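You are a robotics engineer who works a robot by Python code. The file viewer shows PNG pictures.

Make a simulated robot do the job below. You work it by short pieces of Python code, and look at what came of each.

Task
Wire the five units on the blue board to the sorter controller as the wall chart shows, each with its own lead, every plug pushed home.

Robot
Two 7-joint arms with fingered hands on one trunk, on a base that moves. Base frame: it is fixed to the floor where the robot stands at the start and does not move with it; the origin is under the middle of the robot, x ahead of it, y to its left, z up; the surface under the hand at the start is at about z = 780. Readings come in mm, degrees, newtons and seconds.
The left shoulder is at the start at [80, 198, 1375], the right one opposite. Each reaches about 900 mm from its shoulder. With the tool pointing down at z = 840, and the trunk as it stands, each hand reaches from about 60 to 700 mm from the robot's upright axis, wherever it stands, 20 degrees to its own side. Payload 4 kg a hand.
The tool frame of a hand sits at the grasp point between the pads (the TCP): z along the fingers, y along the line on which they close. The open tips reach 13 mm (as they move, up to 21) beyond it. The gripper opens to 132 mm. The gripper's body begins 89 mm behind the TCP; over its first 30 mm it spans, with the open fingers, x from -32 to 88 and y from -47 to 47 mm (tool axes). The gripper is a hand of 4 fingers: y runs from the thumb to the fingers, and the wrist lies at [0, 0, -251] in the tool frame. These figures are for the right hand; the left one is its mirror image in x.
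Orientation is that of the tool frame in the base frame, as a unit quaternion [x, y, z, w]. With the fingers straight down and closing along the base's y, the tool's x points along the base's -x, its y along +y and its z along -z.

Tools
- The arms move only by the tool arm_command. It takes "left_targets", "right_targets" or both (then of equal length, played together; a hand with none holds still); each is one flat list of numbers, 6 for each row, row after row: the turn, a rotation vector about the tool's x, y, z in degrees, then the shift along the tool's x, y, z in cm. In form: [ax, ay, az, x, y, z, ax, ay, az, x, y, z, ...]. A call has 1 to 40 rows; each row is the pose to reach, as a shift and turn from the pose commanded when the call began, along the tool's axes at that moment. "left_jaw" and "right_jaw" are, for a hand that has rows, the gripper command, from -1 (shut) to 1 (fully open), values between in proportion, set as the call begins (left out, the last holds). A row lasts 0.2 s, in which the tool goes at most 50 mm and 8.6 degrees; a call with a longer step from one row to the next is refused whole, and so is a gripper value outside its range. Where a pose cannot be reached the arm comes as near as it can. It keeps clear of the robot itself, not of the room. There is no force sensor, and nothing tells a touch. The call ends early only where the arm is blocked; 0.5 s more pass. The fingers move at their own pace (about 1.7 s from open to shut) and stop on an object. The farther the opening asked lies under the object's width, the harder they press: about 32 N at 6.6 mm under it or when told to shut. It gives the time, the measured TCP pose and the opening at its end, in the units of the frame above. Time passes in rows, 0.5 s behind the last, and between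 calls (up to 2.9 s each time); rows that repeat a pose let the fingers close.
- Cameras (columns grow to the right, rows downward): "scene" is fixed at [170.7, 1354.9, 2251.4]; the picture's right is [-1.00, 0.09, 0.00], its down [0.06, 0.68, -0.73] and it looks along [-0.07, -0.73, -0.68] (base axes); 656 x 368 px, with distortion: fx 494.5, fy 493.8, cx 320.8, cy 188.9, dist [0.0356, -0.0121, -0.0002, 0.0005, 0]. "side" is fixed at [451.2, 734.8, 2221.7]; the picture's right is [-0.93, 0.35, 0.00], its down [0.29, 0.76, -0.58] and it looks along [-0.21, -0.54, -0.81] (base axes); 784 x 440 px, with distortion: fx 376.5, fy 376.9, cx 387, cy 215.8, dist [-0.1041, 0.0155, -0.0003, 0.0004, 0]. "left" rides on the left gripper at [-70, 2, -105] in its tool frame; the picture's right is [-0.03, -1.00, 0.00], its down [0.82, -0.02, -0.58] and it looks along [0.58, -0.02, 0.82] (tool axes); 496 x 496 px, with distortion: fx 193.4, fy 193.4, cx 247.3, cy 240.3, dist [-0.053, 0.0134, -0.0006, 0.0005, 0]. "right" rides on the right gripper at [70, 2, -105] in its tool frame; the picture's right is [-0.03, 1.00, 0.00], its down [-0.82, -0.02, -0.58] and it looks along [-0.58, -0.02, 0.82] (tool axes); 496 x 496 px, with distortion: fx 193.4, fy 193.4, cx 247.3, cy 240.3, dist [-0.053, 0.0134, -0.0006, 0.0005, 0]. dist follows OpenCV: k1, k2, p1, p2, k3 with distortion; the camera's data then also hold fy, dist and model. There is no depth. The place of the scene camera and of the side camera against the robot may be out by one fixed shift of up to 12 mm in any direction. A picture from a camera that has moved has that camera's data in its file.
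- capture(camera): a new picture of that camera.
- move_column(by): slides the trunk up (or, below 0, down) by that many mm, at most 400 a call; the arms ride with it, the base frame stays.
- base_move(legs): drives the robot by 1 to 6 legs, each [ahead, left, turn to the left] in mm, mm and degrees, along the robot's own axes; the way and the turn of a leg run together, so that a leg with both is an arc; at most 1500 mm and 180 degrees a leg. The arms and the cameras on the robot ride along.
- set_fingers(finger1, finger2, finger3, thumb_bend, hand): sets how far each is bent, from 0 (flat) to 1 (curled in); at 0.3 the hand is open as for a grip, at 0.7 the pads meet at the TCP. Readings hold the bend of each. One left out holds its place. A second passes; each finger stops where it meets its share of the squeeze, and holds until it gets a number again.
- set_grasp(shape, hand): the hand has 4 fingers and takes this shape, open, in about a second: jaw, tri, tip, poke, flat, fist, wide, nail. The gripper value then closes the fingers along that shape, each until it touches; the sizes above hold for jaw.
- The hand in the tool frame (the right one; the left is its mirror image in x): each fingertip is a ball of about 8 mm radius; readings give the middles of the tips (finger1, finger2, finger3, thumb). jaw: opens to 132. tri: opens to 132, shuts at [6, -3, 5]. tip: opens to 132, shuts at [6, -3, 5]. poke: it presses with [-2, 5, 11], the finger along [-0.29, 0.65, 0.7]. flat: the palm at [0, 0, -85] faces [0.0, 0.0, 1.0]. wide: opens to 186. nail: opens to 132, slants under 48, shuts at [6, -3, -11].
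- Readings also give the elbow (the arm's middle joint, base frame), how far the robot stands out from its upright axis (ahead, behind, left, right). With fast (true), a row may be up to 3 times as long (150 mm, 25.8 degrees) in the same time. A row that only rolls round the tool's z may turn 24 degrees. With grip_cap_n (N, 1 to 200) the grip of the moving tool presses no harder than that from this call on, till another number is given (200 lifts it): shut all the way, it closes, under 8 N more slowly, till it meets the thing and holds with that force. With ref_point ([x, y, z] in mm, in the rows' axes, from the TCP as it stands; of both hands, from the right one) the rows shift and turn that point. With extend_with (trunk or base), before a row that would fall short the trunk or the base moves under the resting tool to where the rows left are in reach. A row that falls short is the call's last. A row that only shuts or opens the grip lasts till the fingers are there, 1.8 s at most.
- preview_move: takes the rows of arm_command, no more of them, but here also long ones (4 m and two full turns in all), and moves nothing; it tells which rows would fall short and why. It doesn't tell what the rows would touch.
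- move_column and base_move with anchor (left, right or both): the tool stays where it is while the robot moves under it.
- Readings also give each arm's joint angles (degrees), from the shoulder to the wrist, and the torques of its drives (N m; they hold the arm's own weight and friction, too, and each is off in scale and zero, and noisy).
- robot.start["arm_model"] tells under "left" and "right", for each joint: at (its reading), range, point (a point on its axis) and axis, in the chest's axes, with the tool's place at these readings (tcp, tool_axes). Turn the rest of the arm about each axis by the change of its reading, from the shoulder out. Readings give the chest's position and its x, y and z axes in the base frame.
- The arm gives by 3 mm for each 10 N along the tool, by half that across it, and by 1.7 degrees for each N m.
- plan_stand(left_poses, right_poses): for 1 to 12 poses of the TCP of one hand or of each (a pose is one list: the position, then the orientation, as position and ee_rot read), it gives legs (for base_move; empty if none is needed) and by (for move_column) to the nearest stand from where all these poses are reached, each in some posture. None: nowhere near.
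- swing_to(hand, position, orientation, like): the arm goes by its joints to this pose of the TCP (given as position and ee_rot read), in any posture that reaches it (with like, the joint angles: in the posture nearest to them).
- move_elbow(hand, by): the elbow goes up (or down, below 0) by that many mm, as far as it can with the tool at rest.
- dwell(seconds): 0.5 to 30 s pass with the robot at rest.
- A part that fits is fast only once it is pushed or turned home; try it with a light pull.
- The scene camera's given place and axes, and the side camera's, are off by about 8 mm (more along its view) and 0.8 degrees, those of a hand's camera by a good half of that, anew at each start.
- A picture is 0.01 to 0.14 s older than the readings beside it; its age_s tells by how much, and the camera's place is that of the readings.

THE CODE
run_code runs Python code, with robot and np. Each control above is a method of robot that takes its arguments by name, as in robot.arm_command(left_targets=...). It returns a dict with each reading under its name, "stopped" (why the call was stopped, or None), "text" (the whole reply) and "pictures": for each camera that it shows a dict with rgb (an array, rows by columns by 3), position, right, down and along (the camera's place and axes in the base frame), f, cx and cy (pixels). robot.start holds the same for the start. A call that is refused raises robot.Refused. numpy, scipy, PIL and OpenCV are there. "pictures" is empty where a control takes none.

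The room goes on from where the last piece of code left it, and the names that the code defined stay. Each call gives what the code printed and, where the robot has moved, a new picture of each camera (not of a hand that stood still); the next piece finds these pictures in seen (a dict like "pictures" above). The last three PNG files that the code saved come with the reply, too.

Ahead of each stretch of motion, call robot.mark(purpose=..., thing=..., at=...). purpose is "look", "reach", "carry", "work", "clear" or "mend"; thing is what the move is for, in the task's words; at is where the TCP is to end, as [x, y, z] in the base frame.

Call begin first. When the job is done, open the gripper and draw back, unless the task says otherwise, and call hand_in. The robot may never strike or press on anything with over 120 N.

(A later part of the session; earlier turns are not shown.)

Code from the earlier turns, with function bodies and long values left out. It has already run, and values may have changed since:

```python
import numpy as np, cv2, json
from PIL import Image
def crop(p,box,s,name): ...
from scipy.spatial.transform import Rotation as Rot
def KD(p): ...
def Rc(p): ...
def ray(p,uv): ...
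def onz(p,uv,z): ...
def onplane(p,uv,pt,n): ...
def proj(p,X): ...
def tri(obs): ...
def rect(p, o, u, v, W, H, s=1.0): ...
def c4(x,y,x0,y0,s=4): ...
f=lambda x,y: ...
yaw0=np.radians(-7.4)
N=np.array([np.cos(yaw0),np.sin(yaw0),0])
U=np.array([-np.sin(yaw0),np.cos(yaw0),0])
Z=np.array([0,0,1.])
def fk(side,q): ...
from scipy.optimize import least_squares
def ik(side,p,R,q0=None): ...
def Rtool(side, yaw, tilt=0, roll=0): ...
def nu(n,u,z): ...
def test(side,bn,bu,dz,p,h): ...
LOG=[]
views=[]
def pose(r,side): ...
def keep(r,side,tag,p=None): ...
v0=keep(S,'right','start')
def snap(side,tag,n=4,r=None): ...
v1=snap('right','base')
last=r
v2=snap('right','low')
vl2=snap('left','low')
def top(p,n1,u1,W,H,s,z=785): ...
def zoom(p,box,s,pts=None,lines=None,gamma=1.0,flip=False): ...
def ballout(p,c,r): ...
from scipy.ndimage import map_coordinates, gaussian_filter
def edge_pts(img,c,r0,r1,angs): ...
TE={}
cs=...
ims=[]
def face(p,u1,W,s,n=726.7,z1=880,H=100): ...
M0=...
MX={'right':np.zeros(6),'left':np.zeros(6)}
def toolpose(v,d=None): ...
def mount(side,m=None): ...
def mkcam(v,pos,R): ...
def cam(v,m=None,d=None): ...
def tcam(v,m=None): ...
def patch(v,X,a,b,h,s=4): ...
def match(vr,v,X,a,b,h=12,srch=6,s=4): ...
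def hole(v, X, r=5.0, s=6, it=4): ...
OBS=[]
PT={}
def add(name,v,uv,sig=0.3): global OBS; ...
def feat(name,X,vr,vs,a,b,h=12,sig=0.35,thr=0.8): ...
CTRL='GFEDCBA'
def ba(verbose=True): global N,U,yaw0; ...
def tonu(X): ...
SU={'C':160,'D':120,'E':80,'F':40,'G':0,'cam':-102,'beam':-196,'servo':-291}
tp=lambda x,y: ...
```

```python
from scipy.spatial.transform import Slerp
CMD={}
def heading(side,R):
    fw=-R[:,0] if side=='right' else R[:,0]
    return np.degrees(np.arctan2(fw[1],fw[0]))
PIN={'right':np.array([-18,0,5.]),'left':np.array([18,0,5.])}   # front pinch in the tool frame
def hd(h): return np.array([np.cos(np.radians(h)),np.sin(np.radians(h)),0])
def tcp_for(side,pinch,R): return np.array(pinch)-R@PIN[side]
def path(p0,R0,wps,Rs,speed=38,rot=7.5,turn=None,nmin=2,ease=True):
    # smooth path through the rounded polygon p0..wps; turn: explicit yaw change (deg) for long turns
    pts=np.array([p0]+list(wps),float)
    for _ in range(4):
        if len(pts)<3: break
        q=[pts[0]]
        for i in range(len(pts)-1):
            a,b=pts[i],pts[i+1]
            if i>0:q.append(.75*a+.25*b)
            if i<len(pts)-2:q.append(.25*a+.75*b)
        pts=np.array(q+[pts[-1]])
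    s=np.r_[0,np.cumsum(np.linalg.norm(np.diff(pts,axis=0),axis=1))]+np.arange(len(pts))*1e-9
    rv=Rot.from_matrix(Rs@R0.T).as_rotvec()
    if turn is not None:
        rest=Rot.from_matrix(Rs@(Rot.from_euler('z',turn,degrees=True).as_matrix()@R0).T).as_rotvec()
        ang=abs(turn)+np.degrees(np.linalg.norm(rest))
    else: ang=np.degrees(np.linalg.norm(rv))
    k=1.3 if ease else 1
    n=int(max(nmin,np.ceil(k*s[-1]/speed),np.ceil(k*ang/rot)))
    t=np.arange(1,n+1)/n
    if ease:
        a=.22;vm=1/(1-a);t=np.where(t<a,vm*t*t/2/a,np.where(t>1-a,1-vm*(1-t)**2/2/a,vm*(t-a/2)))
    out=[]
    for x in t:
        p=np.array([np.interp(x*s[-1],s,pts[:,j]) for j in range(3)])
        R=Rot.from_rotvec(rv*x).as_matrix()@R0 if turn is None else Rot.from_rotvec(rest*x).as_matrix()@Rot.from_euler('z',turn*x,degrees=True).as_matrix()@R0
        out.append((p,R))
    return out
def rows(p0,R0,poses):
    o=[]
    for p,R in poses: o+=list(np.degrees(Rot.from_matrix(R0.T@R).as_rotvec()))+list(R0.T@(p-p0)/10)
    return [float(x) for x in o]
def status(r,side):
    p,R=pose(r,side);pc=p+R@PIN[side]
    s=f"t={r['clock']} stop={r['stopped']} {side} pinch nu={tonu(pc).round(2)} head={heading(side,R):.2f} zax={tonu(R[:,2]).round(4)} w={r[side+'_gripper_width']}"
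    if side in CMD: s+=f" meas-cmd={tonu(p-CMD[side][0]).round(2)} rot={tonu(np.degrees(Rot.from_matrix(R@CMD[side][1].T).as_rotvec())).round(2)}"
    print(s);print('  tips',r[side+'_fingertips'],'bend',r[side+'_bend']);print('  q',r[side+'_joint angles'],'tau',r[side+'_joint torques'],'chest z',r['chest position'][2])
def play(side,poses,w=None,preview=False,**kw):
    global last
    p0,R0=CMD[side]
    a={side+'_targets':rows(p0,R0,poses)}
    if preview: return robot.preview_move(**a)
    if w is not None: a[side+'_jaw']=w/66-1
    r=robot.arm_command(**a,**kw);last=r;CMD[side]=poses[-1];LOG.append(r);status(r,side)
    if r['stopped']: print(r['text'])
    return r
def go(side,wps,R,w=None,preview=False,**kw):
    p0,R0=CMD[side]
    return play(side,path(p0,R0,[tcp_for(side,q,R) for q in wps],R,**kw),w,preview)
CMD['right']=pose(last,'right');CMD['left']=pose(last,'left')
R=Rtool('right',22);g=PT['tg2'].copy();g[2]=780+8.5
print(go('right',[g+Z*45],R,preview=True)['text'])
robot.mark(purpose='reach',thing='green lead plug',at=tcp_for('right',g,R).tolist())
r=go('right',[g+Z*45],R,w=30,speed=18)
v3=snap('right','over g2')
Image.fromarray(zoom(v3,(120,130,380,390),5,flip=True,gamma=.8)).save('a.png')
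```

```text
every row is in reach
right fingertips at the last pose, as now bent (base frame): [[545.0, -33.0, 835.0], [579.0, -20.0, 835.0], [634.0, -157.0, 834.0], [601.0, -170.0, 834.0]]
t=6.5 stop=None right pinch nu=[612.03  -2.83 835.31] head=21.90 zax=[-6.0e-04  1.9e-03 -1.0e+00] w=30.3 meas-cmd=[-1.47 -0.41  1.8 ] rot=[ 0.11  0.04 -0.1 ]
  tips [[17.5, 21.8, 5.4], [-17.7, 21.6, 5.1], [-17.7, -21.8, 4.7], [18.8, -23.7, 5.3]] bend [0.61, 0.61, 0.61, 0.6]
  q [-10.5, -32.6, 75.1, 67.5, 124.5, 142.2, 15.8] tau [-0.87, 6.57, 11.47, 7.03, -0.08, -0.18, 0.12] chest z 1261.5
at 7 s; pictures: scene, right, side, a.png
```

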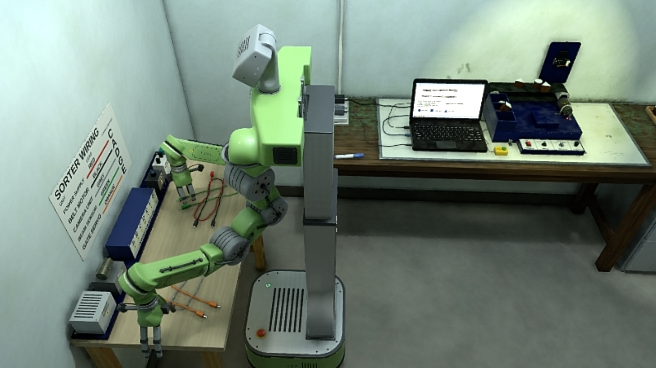

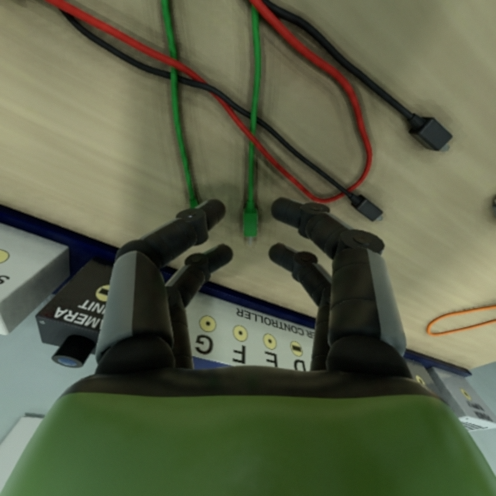

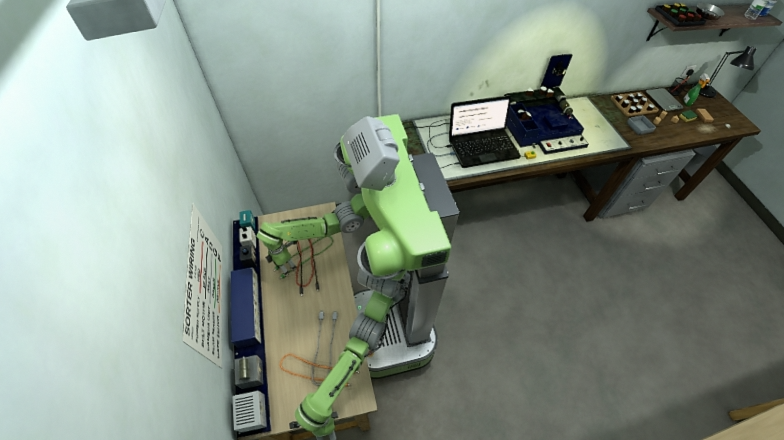

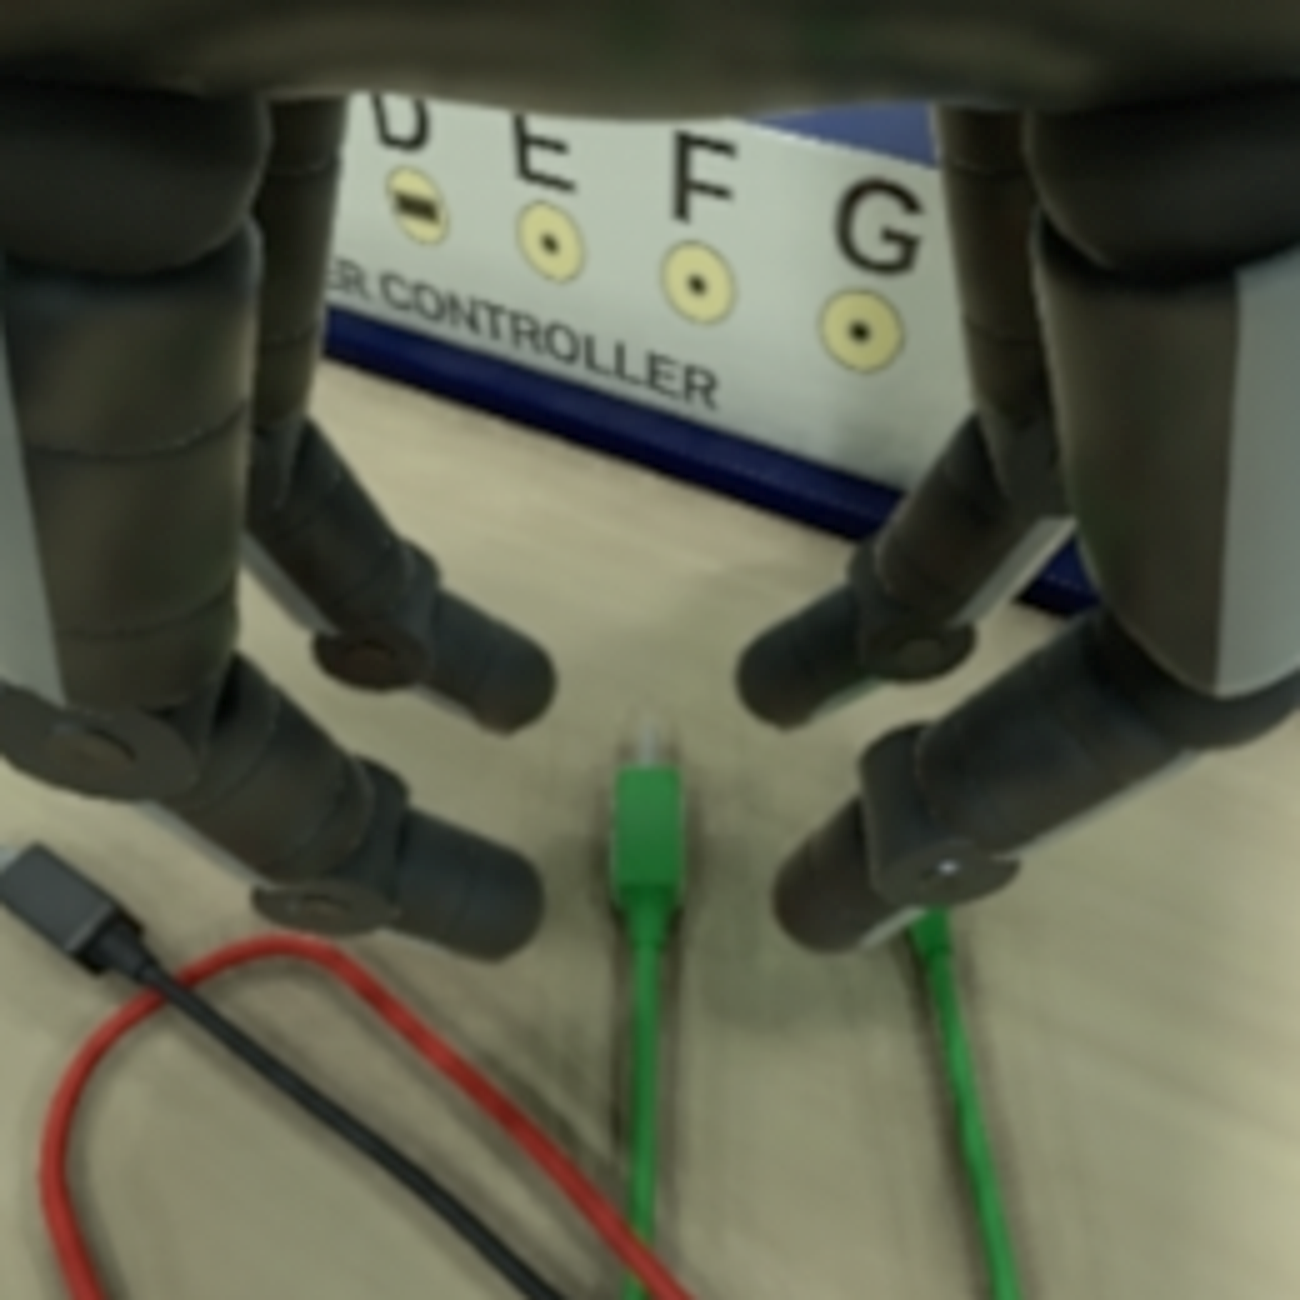

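```python
for v in views:
    print(v['side'],v['tag'],(v['R'].T@(v['position']-v['tcp'])).round(2),np.degrees(Rot.from_matrix(v['R'].T@Rc(v)@M0[v['side']][1].T).as_rotvec()).round(3),v.get('age_s'))
print(r['pictures'].keys(), r['right_ee_rot'], r['right_position'])
if 'right' in r['pictures']: print(r['pictures']['right']['position'],v3['position'])
print(seen['right']['position'])
for k in 'DEFG': add(k,v3,hole(v3,PT[k],r=8 if k=='D' else 5),0.3)
for k in 'FG':
    uv,c=match(v2,v3,PT['_L'+k],-U,-Z,11);print(k,c);add('_L'+k,v3,uv,.35)
uv,c=match(v2,v3,PT['_txt'],-U,-Z,10);print(c);add('_txt',v3,uv,.35)
for k in ['tg2','tk1','tk2','tc1','tc2','tc6']:
    uv,c=match(v2,v3,PT[k],-U,-N,16);print(k,c)
    if c>.8: add(k,v3,uv,.7)
ba()
Image.fromarray(np.hstack([top(v,680,130,250,250,3) for v in [v2,v3]])).save('a.png')
```

```text
right start [  69.51    2.1  -102.76] [ 0.082 -0.063  0.01 ] 0.112
left start [ -69.6    1.  -105.8] [-0.021  0.013  0.033] 0.12
right base [  69.03    1.72 -103.61] [-0.067 -0.007  0.006] 0.108
left base [ -69.22    1.56 -106.47] [-0.143  0.025 -0.121] 0.116
right low [  69.33    0.35 -103.47] [0. 0. 0.] 0.111
left low [ -69.99    1.92 -107.14] [-0.  0. -0.] 0.119
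right over g2 [  69.86    1.14 -102.32] [0.133 0.025 0.084] 0.11
dict_keys([]) [-0.19, 0.982, 0.001, 0.0] [589.1, -93.9, 840.3]
[ 523.9 -119.1  942.6]
F 0.95251685
G 0.9582623
0.9462075
tg2 0.80451727
tk1 0.9210256
tk2 0.916018
tc1 0.9472097
tc2 0.8794226
tc6 0.22567543
right mount [ 7.4330e+01  3.0000e-02 -1.0884e+02] [0.17 0.13 0.05] sd [0.4  0.39 0.61 0.12 0.11 0.11]
left mount [ -68.81    0.29 -106.38] [ 0.16 -0.3   0.2 ] sd [0.8  1.14 0.77 0.35 0.38 0.21]
rad 8.11 yaw -8.0 0.28
('start', 'right', {'tk2': [-0.81, 1.2]}, np.float64(0.27))
('base', 'right', {}, np.float64(0.18))
('low', 'right', {}, np.float64(0.2))
('over g2', 'right', {}, np.float64(0.31))
C [723.3 165.8 830.1] [0.8  0.56 0.86]
D [723.3 125.8 830.1] [0.72 0.55 0.85]
E [723.3  85.8 830.1] [0.69 0.53 0.85]
F [723.3  45.8 830.1] [0.72 0.52 0.86]
G [723.3   5.8 830.1] [0.79 0.5  0.85]
beam [ 727.  -193.9  826.9] [147.94  68.35 115.94]
cam [725.4 -98.  828. ] [1.74 1.02 1.72]
servo [ 726.  -286.8  827.2] [ 97.63 151.5   86.7 ]
tc1 [546.1  59.6 784.1] [0.69 0.67 1.6 ]
tc2 [ 535.  -100.8  783.2] [0.58 0.77 1.86]
tc3 [485.7 -70.2 782.7] [0.62 0.8  2.24]
tc4 [ 485.  -126.3  782.8] [0.65 1.04 2.01]
tc5 [ 538.9 -170.3  782.8] [0.85 1.44 2.21]
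tc6 [563.   40.3 784. ] [1.51 0.66 3.41]
tg1 [635.4 -48.  786.1] [2.11 1.05 3.22]
tg2 [614.5  -1.6 785.3] [1.39 0.55 2.39]
tk1 [547.7  85.9 789.9] [0.71 0.76 1.51]
tk2 [480.2  81.  791.5] [0.54 0.67 1.24]
tr1 [ 545.4 -204.5  786.7] [0.87 1.51 1.99]
tr2 [ 484.7 -189.2  783.1] [0.71 1.24 1.79]
at 7 s; pictures: a.png
```

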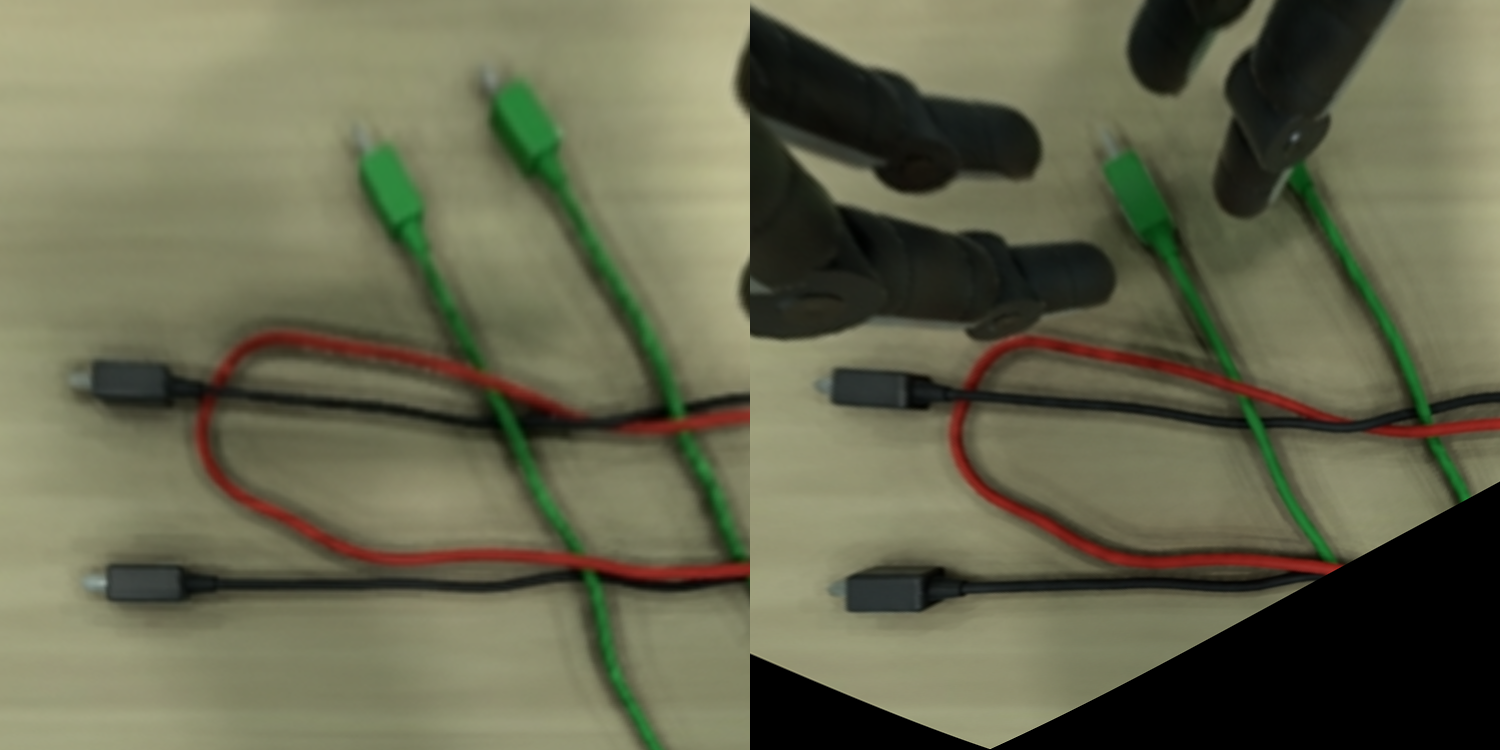

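```python
G0={s:(np.mean([v['R'].T@(v['position']-v['tcp']) for v in views if v['side']==s],0),Rot.from_matrix([v['R'].T@Rc(v) for v in views if v['side']==s]).mean().as_matrix()) for s in ['right','left']}
def fuse(v):
    if 'tcp0' not in v: v['tcp0'],v['R0']=v['tcp'].copy(),v['R'].copy()
    t,R=G0[v['side']];Rb=Rot.from_matrix(Rc(v)).as_matrix()@R.T
    v['R']=Rot.from_matrix([v['R0'],Rb]).mean(weights=[.4,.6]).as_matrix()
    v['tcp']=.55*v['tcp0']+.45*(v['position']-v['R']@t)
for v in views: fuse(v)
_snap=snap
def snap(side,tag,n=4):
    v=_snap(side,tag,n);fuse(v);v['cmd']=CMD.get(side);return v
# plug frame: origin at the middle of the body's front face, x along the pin, z up
def Rpl(yaw,pitch=0,roll=0): return Rot.from_euler('ZYX',[yaw,-pitch,roll],degrees=True).as_matrix()
def boxedges(D):
    L,W,H=D[:3];E=[]
    xs=[(-L,(-1,0,0)),(0,(1,0,0))];ys=[(-W/2,(0,-1,0)),(W/2,(0,1,0))];zs=[(-H/2,(0,0,-1)),(H/2,(0,0,1))]
    for y,ny in ys:
        for z,nz in zs: E.append(((-L,y,z),(0,y,z),ny,nz))
    for x,nx in xs:
        for z,nz in zs: E.append(((x,-W/2,z),(x,W/2,z),nx,nz))
        for y,ny in ys: E.append(((x,y,-H/2),(x,y,H/2),nx,ny))
    return [tuple(np.array(a,float) for a in e) for e in E]
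def visedges(c,p,R,D):
    o=R.T@(c['position']-p);out=[]
    for i,(a,b,n1,n2) in enumerate(boxedges(D)):
        w=o-(a+b)/2;w/=np.linalg.norm(w);f1,f2=w@n1,w@n2
        if max(f1,f2)>0: out.append((i,f1,f2))
    return out
def wire(c,p,R,D):
    E=boxedges(D);L=[proj(c,p+np.array(E[i][:2])@R.T) for i,_,_ in visedges(c,p,R,D)]
    if len(D)>3:
        pl_,pw,ph=D[3:6];t=np.linspace(0,2*np.pi,17)
        if pw>8: ring=np.array([[pl_,pw/2*a,ph/2*b] for a,b in [(1,1),(1,-1),(-1,-1),(-1,1),(1,1)]]);zz=ph/2
        else: ring=np.c_[np.full(17,pl_),pw/2*np.cos(t),ph/2*np.sin(t)];zz=0
        L.append(proj(c,p+ring@R.T))
        for s in(-1,1): L.append(proj(c,p+np.array([[0,s*pw/2,zz],[pl_,s*pw/2,zz]])@R.T))
    return L
def showplug(c,p,R,D,half=30,s=10,gamma=.7,pts=None,extra=None,draw=True):
    q=proj(c,p-R[:,0]*8)
    return zoom(c,(q[0]-half,q[1]-half,q[0]-half+2*half,q[1]-half+2*half),s,pts,(wire(c,p,R,D)+(extra or [])) if draw else None,gamma,True)
def hits_rel(o,X,D):
    # does the sight line from o to X pass the strain relief or cable (plug frame)?
    t=np.linspace(0.0,30,31)[:,None];d=(o-X)/np.linalg.norm(o-X);Q=X+t*d
    rear=(Q[:,0]<-D[0]+1.0)&(np.hypot(Q[:,1],Q[:,2])<4.6)
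    fr=(Q[:,0]>-.5)&(Q[:,0]<11)&(np.abs(Q[:,1])<(D[4]/2+.8 if len(D)>3 else 3))&(np.abs(Q[:,2])<3.2)
    return rear.any() or fr.any()
def findedges(c,p,R,D,rng=2.,mask=None,skip=()):
    img=c['rgb'].astype(float);E=boxedges(D);o=R.T@(c['position']-p);out=[]
    for i,f1,f2 in visedges(c,p,R,D):
        if i in skip: continue
        sil=min(f1,f2)<=0
        if not sil and min(f1,f2)<.3: continue
        a,b=E[i][:2];ua,ub=proj(c,p+np.array([a,b])@R.T);ln=np.linalg.norm(ub-ua)
        if ln<4: continue
        tdir=(ub-ua)/ln;nrm=np.array([-tdir[1],tdir[0]])
        for t in np.linspace(1.6/ln,1-1.6/ln,max(2,int(ln/1.5))):
            X=a+(b-a)*t
            if hits_rel(o,X,D): continue
            u=proj(c,p+R@X)
            if mask is not None and mask(u,X): continue
            rs=np.arange(-rng-.6,rng+.61,.1);Q=u+rs[:,None]*nrm
            if Q.min()<1 or Q.max()>494: continue
            pr=np.stack([np.mean([map_coordinates(img[...,k],[Q[:,1]+e*tdir[1],Q[:,0]+e*tdir[0]],order=1) for e in(-.5,0,.5)],0) for k in range(3)],1)
            g=np.linalg.norm(np.gradient(gaussian_filter(pr,(4,0),mode='nearest'),axis=0),axis=1)*10
            j=6+np.argmax(g[6:-6])
            if j in(6,len(g)-7) or g[j]<5: continue
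            out.append((i,t,Q[j],nrm,min(1,g[j]/20)*(1 if sil else .7)))
    return out
def fitplug(cams,x0,sig,D,dsig=(0,0,0),zt=None,mask=None,skip=(),rngs=(3,2,1.5,1.2),prior=None):
    # x: front-face centre xyz, yaw, pitch, roll ; zt=(table z, sigma) ties the body to the table
    x0=np.array(x0,float);D0=np.array(D,float);x=np.r_[x0,D0[:3]];sg=np.maximum(np.r_[sig,dsig],1e-3);xp=x.copy()
    for rng in rngs:
        Dd=np.r_[x[6:],D0[3:]];ob=[findedges(c,x[:3],Rpl(*x[3:6]),Dd,rng,mask,skip) for c in cams]
        def res(x):
            E=boxedges(x[6:]);R=Rpl(*x[3:6]);o=[(x-xp)/sg]
            for c,e in zip(cams,ob):
                if not e: continue
                X=np.array([E[i][0]+(E[i][1]-E[i][0])*t for i,t,_,_,_ in e])
                d=((proj(c,x[:3]+X@R.T)-np.array([q[2] for q in e]))*np.array([q[3] for q in e])).sum(1)/.35
                o.append(d/(1+d*d)**.4*np.array([q[4] for q in e]))
            if zt: o.append([(x[2]-x[8]/2-zt[0])/zt[1]])
            if prior: o.append(prior(x))
            return np.concatenate(o)
        s=least_squares(res,x);x=s.x
    sd_=np.sqrt(np.diag(np.linalg.inv(s.jac.T@s.jac)))
    return x[:6],np.r_[x[6:],D0[3:]],sd_,[np.array([q[2] for q in e]) for e in ob]
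ba(False)
ims=[]
for nm,h in [('tk2',82),('tk1',80),('tg2',22)]:
    cs_=[cam(v) for v in [v1,v2,v3]]
    p=PT[nm].copy();p[2]=786;p+=hd(h)*12
    x,D,sd_,e=fitplug(cs_,np.r_[p,h,0,0],[5,5,5,5,2,1],[24,12,12,9,4,4],[2,2,2])
    print(nm,tonu(x[:3]).round(2),x[3:].round(1),D.round(2),sd_.round(2))
    ims.append(np.hstack([showplug(c,x[:3],Rpl(*x[3:]),D,30,8,pts=ee) for c,ee in zip(cs_,e)]))
Image.fromarray(np.vstack(ims)).save('a.png')
```

```text
tk2 [480.25  90.92 788.6 ] [82.1 -1.  -0.8] [24.91 12.7   8.51  9.    4.    4.  ] [0.09 0.18 0.27 0.35 0.84 0.66 0.28 0.12 0.49]
tk1 [547.93  95.72 787.88] [78.6 -1.9  0.2] [24.82 12.36  8.96  9.    4.    4.  ] [0.12 0.25 0.35 0.4  1.13 0.86 0.4  0.16 0.53]
tg2 [623.84   2.58 784.53] [22.5  0.3 -0.1] [24.12 12.53 12.02  9.    4.    4.  ] [0.41 0.19 0.61 0.73 1.55 0.94 0.44 0.2  0.84]
at 7 s; pictures: a.png
```

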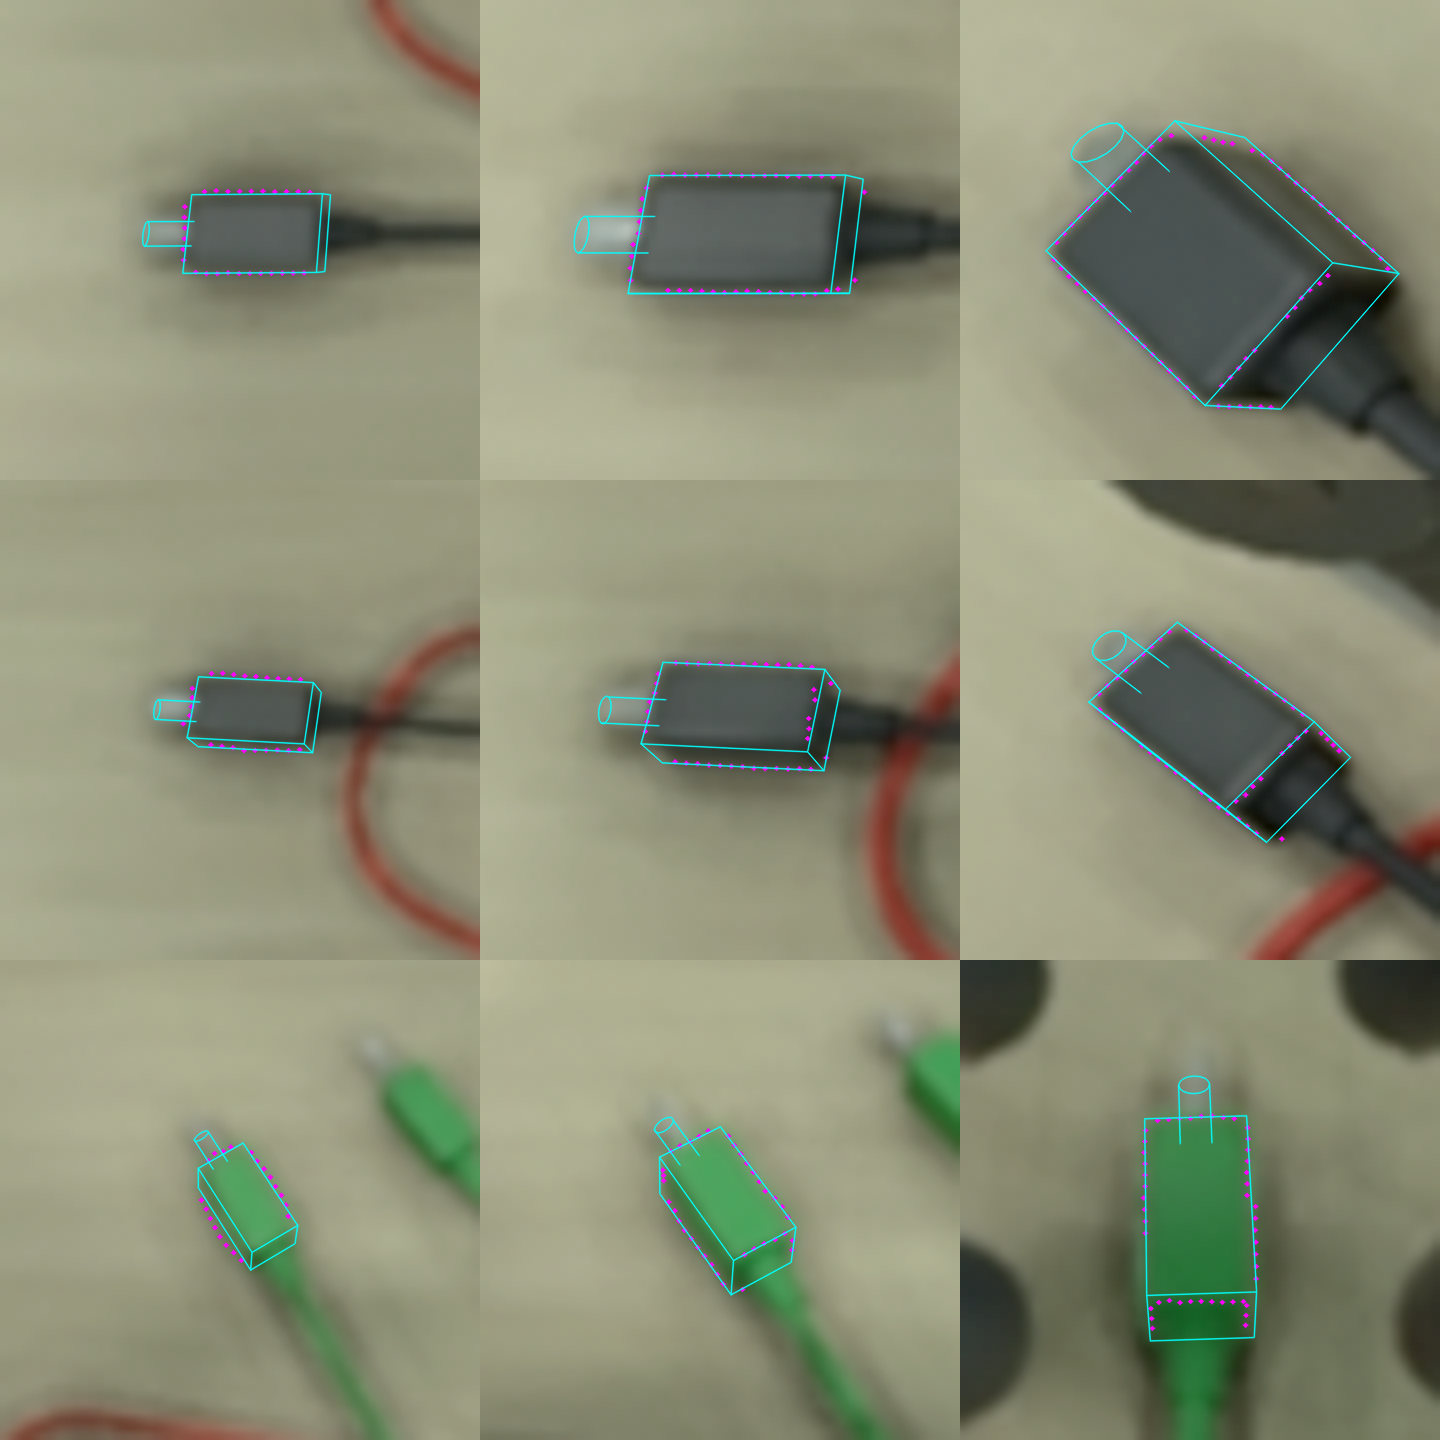

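```python
DG=[25,12.3,11.5,14,3.5,3.5];ZT=780.3
p=PT['tg2'].copy();p[2]=786;p+=hd(22)*11
xg,_,sd_,e=fitplug([cam(v2),cam(v3)],np.r_[p,22.5,0,0],[5,5,5,5,.5,.5],DG,zt=(ZT,.3))
print(tonu(xg[:3]).round(2),xg[3:].round(1),sd_.round(2))
def rebase(v): CMD[v['side']]=toolpose(v)
rebase(v3)
R=Rtool('right',xg[3]);g=xg[:3]-hd(xg[3])*14;g[2]=788.7
r=go('right',[g],R,speed=14)
v4=snap('right','at g2');print('fused pinch',tonu(v4['tcp']+v4['R']@PIN['right']).round(2),'aim',tonu(g).round(2))
c=cam(v4)
Image.fromarray(np.hstack([showplug(c,xg[:3],Rpl(*xg[3:]),DG,50,8),showplug(c,xg[:3],Rpl(*xg[3:]),DG,50,8,draw=False)])).save('a.png')
```

```text
[623.23   2.14 785.95] [19.9 -0.   0.1] [0.21 0.15 0.26 0.73 0.47 0.47 0.   0.   0.  ]
t=7.8 stop=None right pinch nu=[610.48  -4.94 789.26] head=20.28 zax=[-1.9e-03 -6.0e-04 -1.0e+00] w=31.0 meas-cmd=[-0.3  -0.65  0.6 ] rot=[-0.04  0.11  0.36]
  tips [[17.9, 22.8, 4.4], [-18.0, 22.8, 5.1], [-18.4, -23.5, 5.2], [18.8, -23.7, 5.3]] bend [0.61, 0.61, 0.61, 0.6]
  q [-10.6, -29.5, 65.0, 70.1, 130.5, 133.8, 23.5] tau [-0.58, 6.1, 10.43, 6.76, -0.1, -0.29, 0.12] chest z 1261.6
fused pinch [611.37  -4.4  789.7 ] aim [610.84  -4.39 788.7 ]
at 8 s; pictures: scene, right, side, a.png
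```

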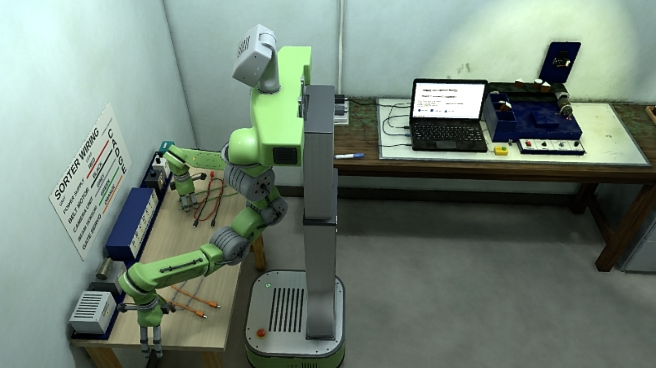

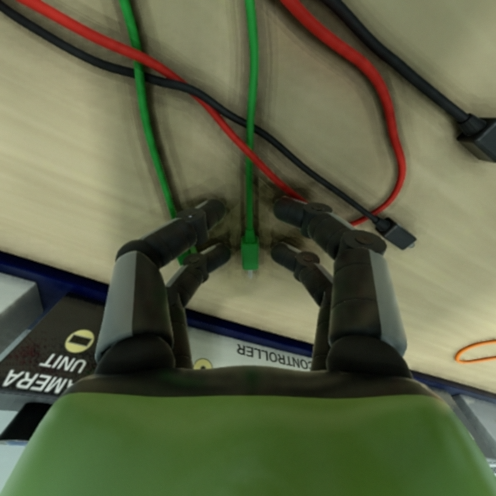

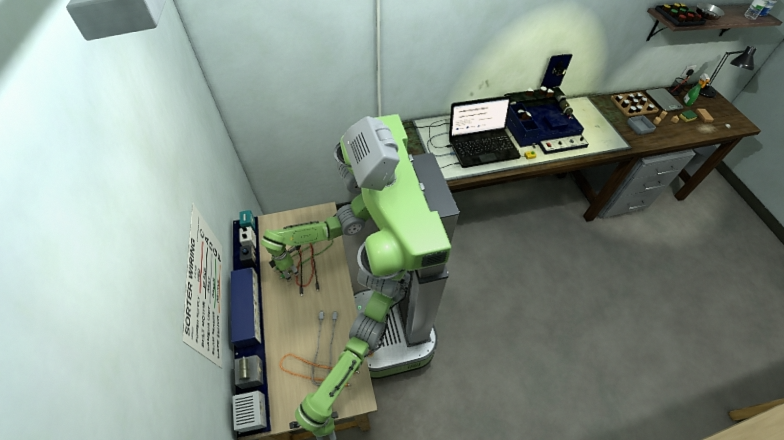

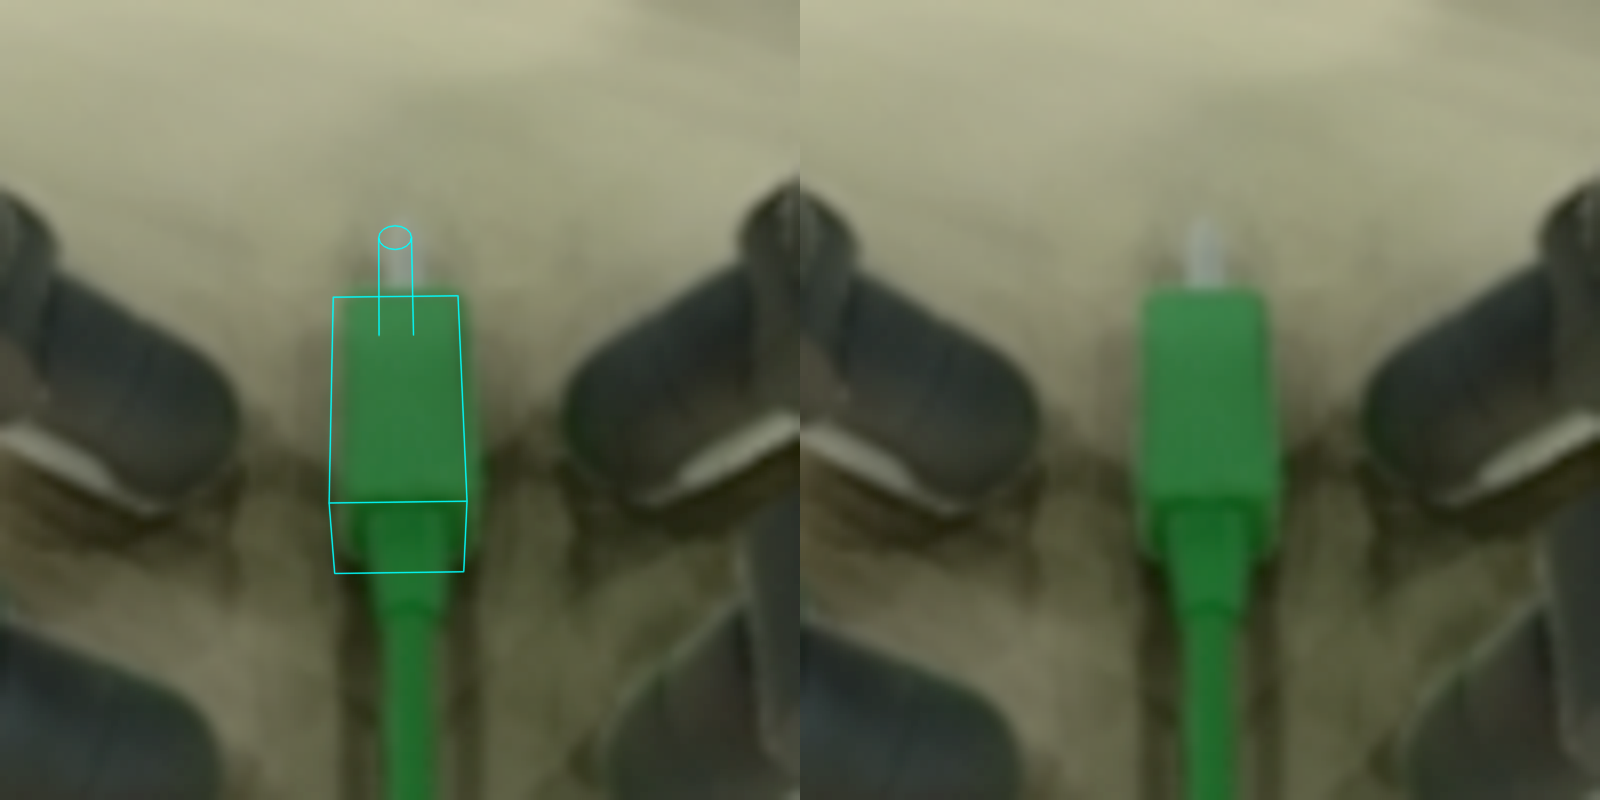

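```python
PT['cam']=PT['cam']
add('cam',v4,hole(v4,PT['cam'],r=8),.4)
uv,c_=match(v3,v4,PT['_txt']+U*15,-U,-Z,7);print(c_)
feat('_txt2',PT['_txt']-U*8,v3,[v2,v4,v1,v0],-U,-Z,8)
# cable crossings, from v3
for nm,xy in dict(a=(258,135),b=(176,75)).items(): pass
X=onz(cam(v3),(251,139),786);feat('xa',X,v3,[v2,v4,v1],-U,-N,10,.5)
X=onz(cam(v3),(253,116),785);feat('xb',X,v3,[v2,v4,v1],-U,-N,10,.5)
X=onz(cam(v3),(213,91),785);feat('xc',X,v3,[v2,v4,v1],-U,-N,10,.5)
X=onz(cam(v3),(174,74),785);feat('xd',X,v3,[v2,v4,v1],-U,-N,10,.5)
for k in ['tg2','tk1']:
    uv,c_=match(v3,v4,PT[k],-U,-N,16);print(k,c_)
OBS=[o for o in OBS if not(o[0] in('tk1','tk2','tg2') and o[1] is v3)]
ba()
x,D,sd_,e=fitplug([cam(v) for v in (v2,v3,v4)],xg,[5,5,5,5,.5,.5],DG,[1,1,1.5]);print(tonu(x[:3]).round(2),x[3:].round(1),D.round(2),sd_.round(2))
p=PT['tk1'].copy();p[2]=787;p+=hd(79)*11
x2,D2,sd_,e2=fitplug([cam(v) for v in (v2,v3,v4)],np.r_[p,79,0,0],[5,5,5,5,.5,.5],DG,[1,1,1.5]);print(tonu(x2[:3]).round(2),x2[3:].round(1),D2.round(2),sd_.round(2))
Image.fromarray(np.vstack([np.hstack([showplug(cam(v),xx[:3],Rpl(*xx[3:]),DD,30,8,pts=ee) for v,ee in zip((v2,v3,v4),E_)]) for xx,DD,E_ in [(x,D,e),(x2,D2,e2)]])).save('a.png')
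print(tonu(toolpose(v4)[0]+v4['R']@PIN['right']))
```

```text
0.982206
tg2 0
tk1 0.74942243
right mount [  74.39    0.57 -108.77] [0.35 0.09 0.11] sd [0.38 0.35 0.6  0.1  0.09 0.11]
left mount [ -68.81    0.29 -106.37] [ 0.16 -0.3   0.2 ] sd [0.8  1.14 0.78 0.35 0.38 0.21]
rad 8.11 yaw -7.91 0.28
('start', 'right', {}, np.float64(0.2))
('base', 'right', {}, np.float64(0.24))
('low', 'right', {'xa': [-0.51, -1.34], 'xb': [1.02, 1.16]}, np.float64(0.31))
('over g2', 'right', {}, np.float64(0.22))
('at g2', 'right', {}, np.float64(0.22))
C [724.  164.3 829.8] [0.78 0.53 0.81]
D [724.  124.3 829.9] [0.7  0.52 0.8 ]
E [724.   84.3 829.9] [0.67 0.5  0.8 ]
F [724.   44.3 829.9] [0.69 0.48 0.81]
G [724.    4.3 829.9] [0.75 0.47 0.8 ]
beam [ 726.9 -195.6  827.5] [148.01  68.87 115.55]
cam [725.  -99.8 828.8] [1.19 0.71 0.98]
servo [ 725.5 -288.5  828.2] [ 97.54 151.81  86.27]
tc1 [546.8  58.4 783.4] [0.66 0.65 1.58]
tc2 [ 535.3 -102.1  782.8] [0.54 0.76 1.82]
tc3 [485.7 -71.4 782.9] [0.58 0.79 2.22]
tc4 [ 484.9 -127.4  783.2] [0.6  1.03 1.99]
tc5 [ 538.6 -171.6  783.4] [0.81 1.43 2.18]
tc6 [563.5  38.9 783.6] [1.5  0.63 3.4 ]
tg1 [635.5 -49.6 786.4] [2.09 1.04 3.2 ]
tg2 [613.6  -2.9 787.8] [2.04 0.67 3.4 ]
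tk1 [548.5  85.  787.5] [1.39 1.01 3.3 ]
tk2 [481.1  81.6 784.7] [0.66 0.9  2.64]
tr1 [ 545.1 -205.8  787.4] [0.82 1.5  1.97]
tr2 [ 484.4 -190.4  783.7] [0.66 1.23 1.76]
xa [550.2 -36.7 782.3] [0.58 0.36 2.35]
xb [535.5 -43.1 785.7] [0.44 0.35 2.3 ]
xc [535.7 -74.5 781.9] [0.44 0.64 2.41]
xd [ 539.1 -101.   784. ] [0.46 0.95 2.22]
[624.5    2.84 784.71] [21.7  0.2  0.1] [25.05 12.26 12.28 14.    3.5   3.5 ] [0.34 0.15 0.41 0.43 0.48 0.48 0.26 0.13 0.7 ]
[549.13  96.6  786.18] [78.3 -0.  -0.1] [24.4  11.97 11.05 14.    3.5   3.5 ] [0.1  0.22 0.24 0.29 0.43 0.43 0.23 0.1  0.29]
[610.80490636  -3.96111909 789.78832159]
at 8 s; pictures: a.png
```

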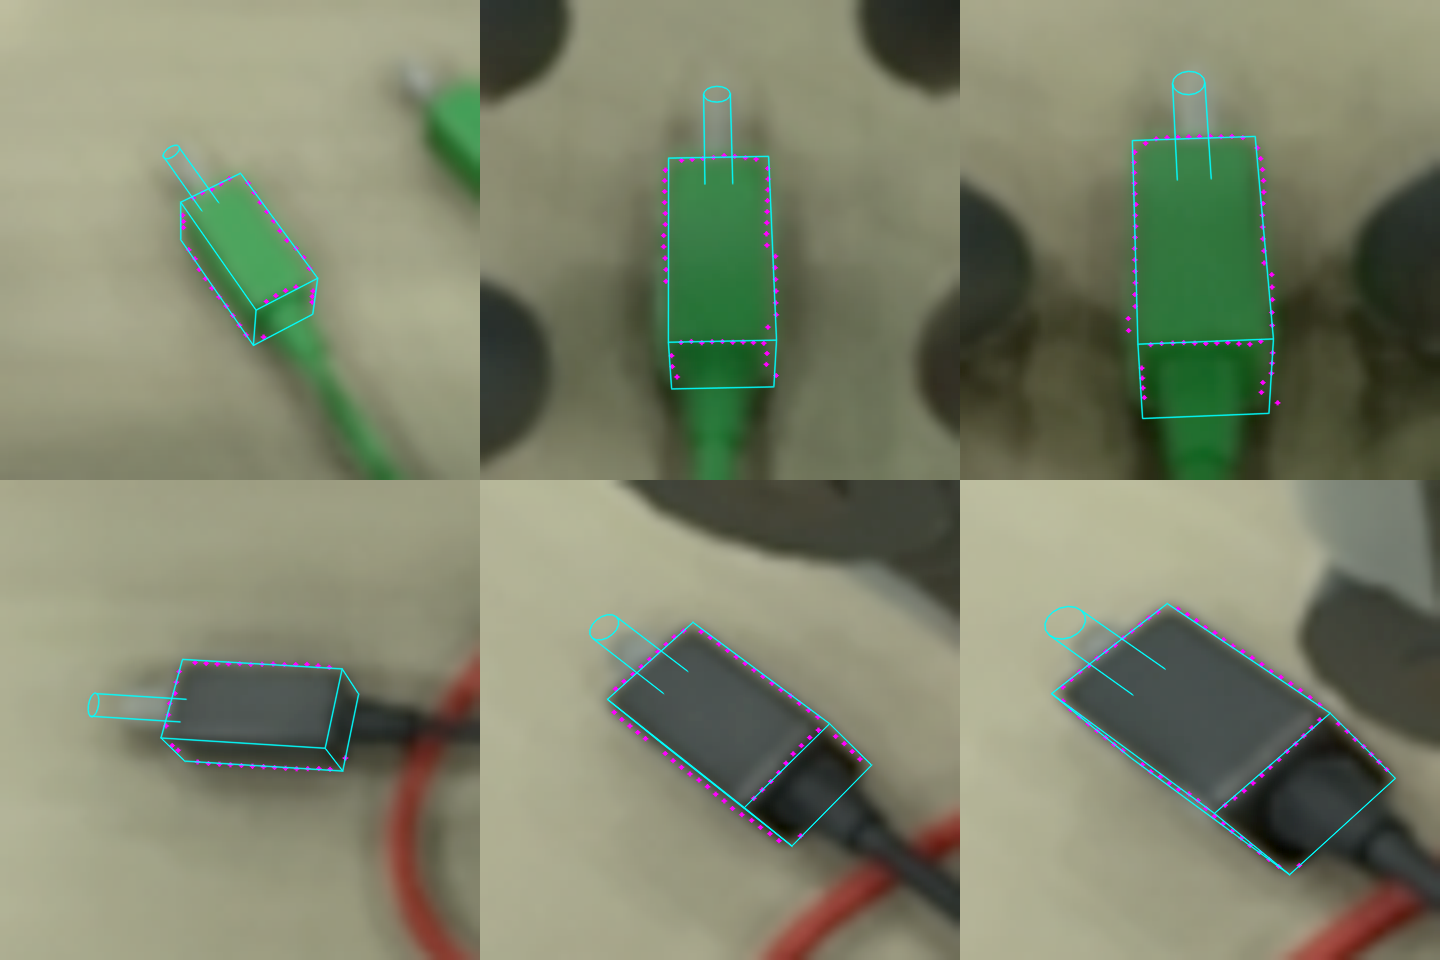

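```python
def nudge(side,d,n=1,rot=None,**kw):
    p,R=CMD[side];d=np.array(d,float);rv=np.zeros(3) if rot is None else np.radians(rot)
    out=[]
    for i in range(1,n+1):
        Ri=Rot.from_rotvec(rv*i/n).as_matrix()@R;out.append((p+R@PIN[side]-Ri@PIN[side]+d*i/n,Ri))
    return play(side,out,**kw)
def fingers(side,**kw):
    global last
    r=robot.set_fingers(hand=side,**kw);last=r;LOG.append(r);status(r,side);return r
r=nudge('right',[0,0,-1.6])
v5=snap('right','at g2 low');print('fused pinch',tonu(v5['tcp']+v5['R']@PIN['right']).round(2))
r=fingers('right',finger2=.75,finger3=.75)
v6=snap('right','g2 closed')
Image.fromarray(np.hstack([zoom(v,(200,205,300,305),8,gamma=.7,flip=True) for v in (v5,v6)])).save('a.png')
```

```text
t=8.1 stop=None right pinch nu=[610.5   -4.44 789.2 ] head=20.28 zax=[ 0.  0. -1.] w=31.0 meas-cmd=[-0.3  -0.65  2.1 ] rot=[ 0.   -0.    0.36]
  tips [[17.9, 22.8, 4.4], [-18.0, 22.8, 5.1], [-18.4, -23.5, 5.2], [18.8, -23.7, 5.3]] bend [0.61, 0.61, 0.61, 0.6]
  q [-10.5, -29.5, 64.8, 70.3, 130.7, 133.5, 23.6] tau [-0.57, 5.69, 8.75, 5.47, -0.16, -0.42, 0.12] chest z 1261.6
fused pinch [610.59  -4.55 789.12]
t=9.0 stop=None right pinch nu=[610.5   -4.54 788.96] head=20.28 zax=[-1.9e-03 -6.0e-04 -1.0e+00] w=31.3 meas-cmd=[-0.29 -0.75  1.9 ] rot=[-0.04  0.11  0.36]
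  tips [[17.9, 22.8, 4.4], [-17.9, 12.7, 3.8], [-17.9, -13.4, 3.9], [18.8, -23.7, 5.3]] bend [0.61, 0.68, 0.68, 0.6]
  q [-10.6, -29.4, 64.8, 70.0, 130.6, 133.6, 23.6] tau [-0.92, 5.24, 9.06, 5.87, -0.14, -0.38, 0.09] chest z 1260.6
at 9 s; pictures: scene, side, a.png
```

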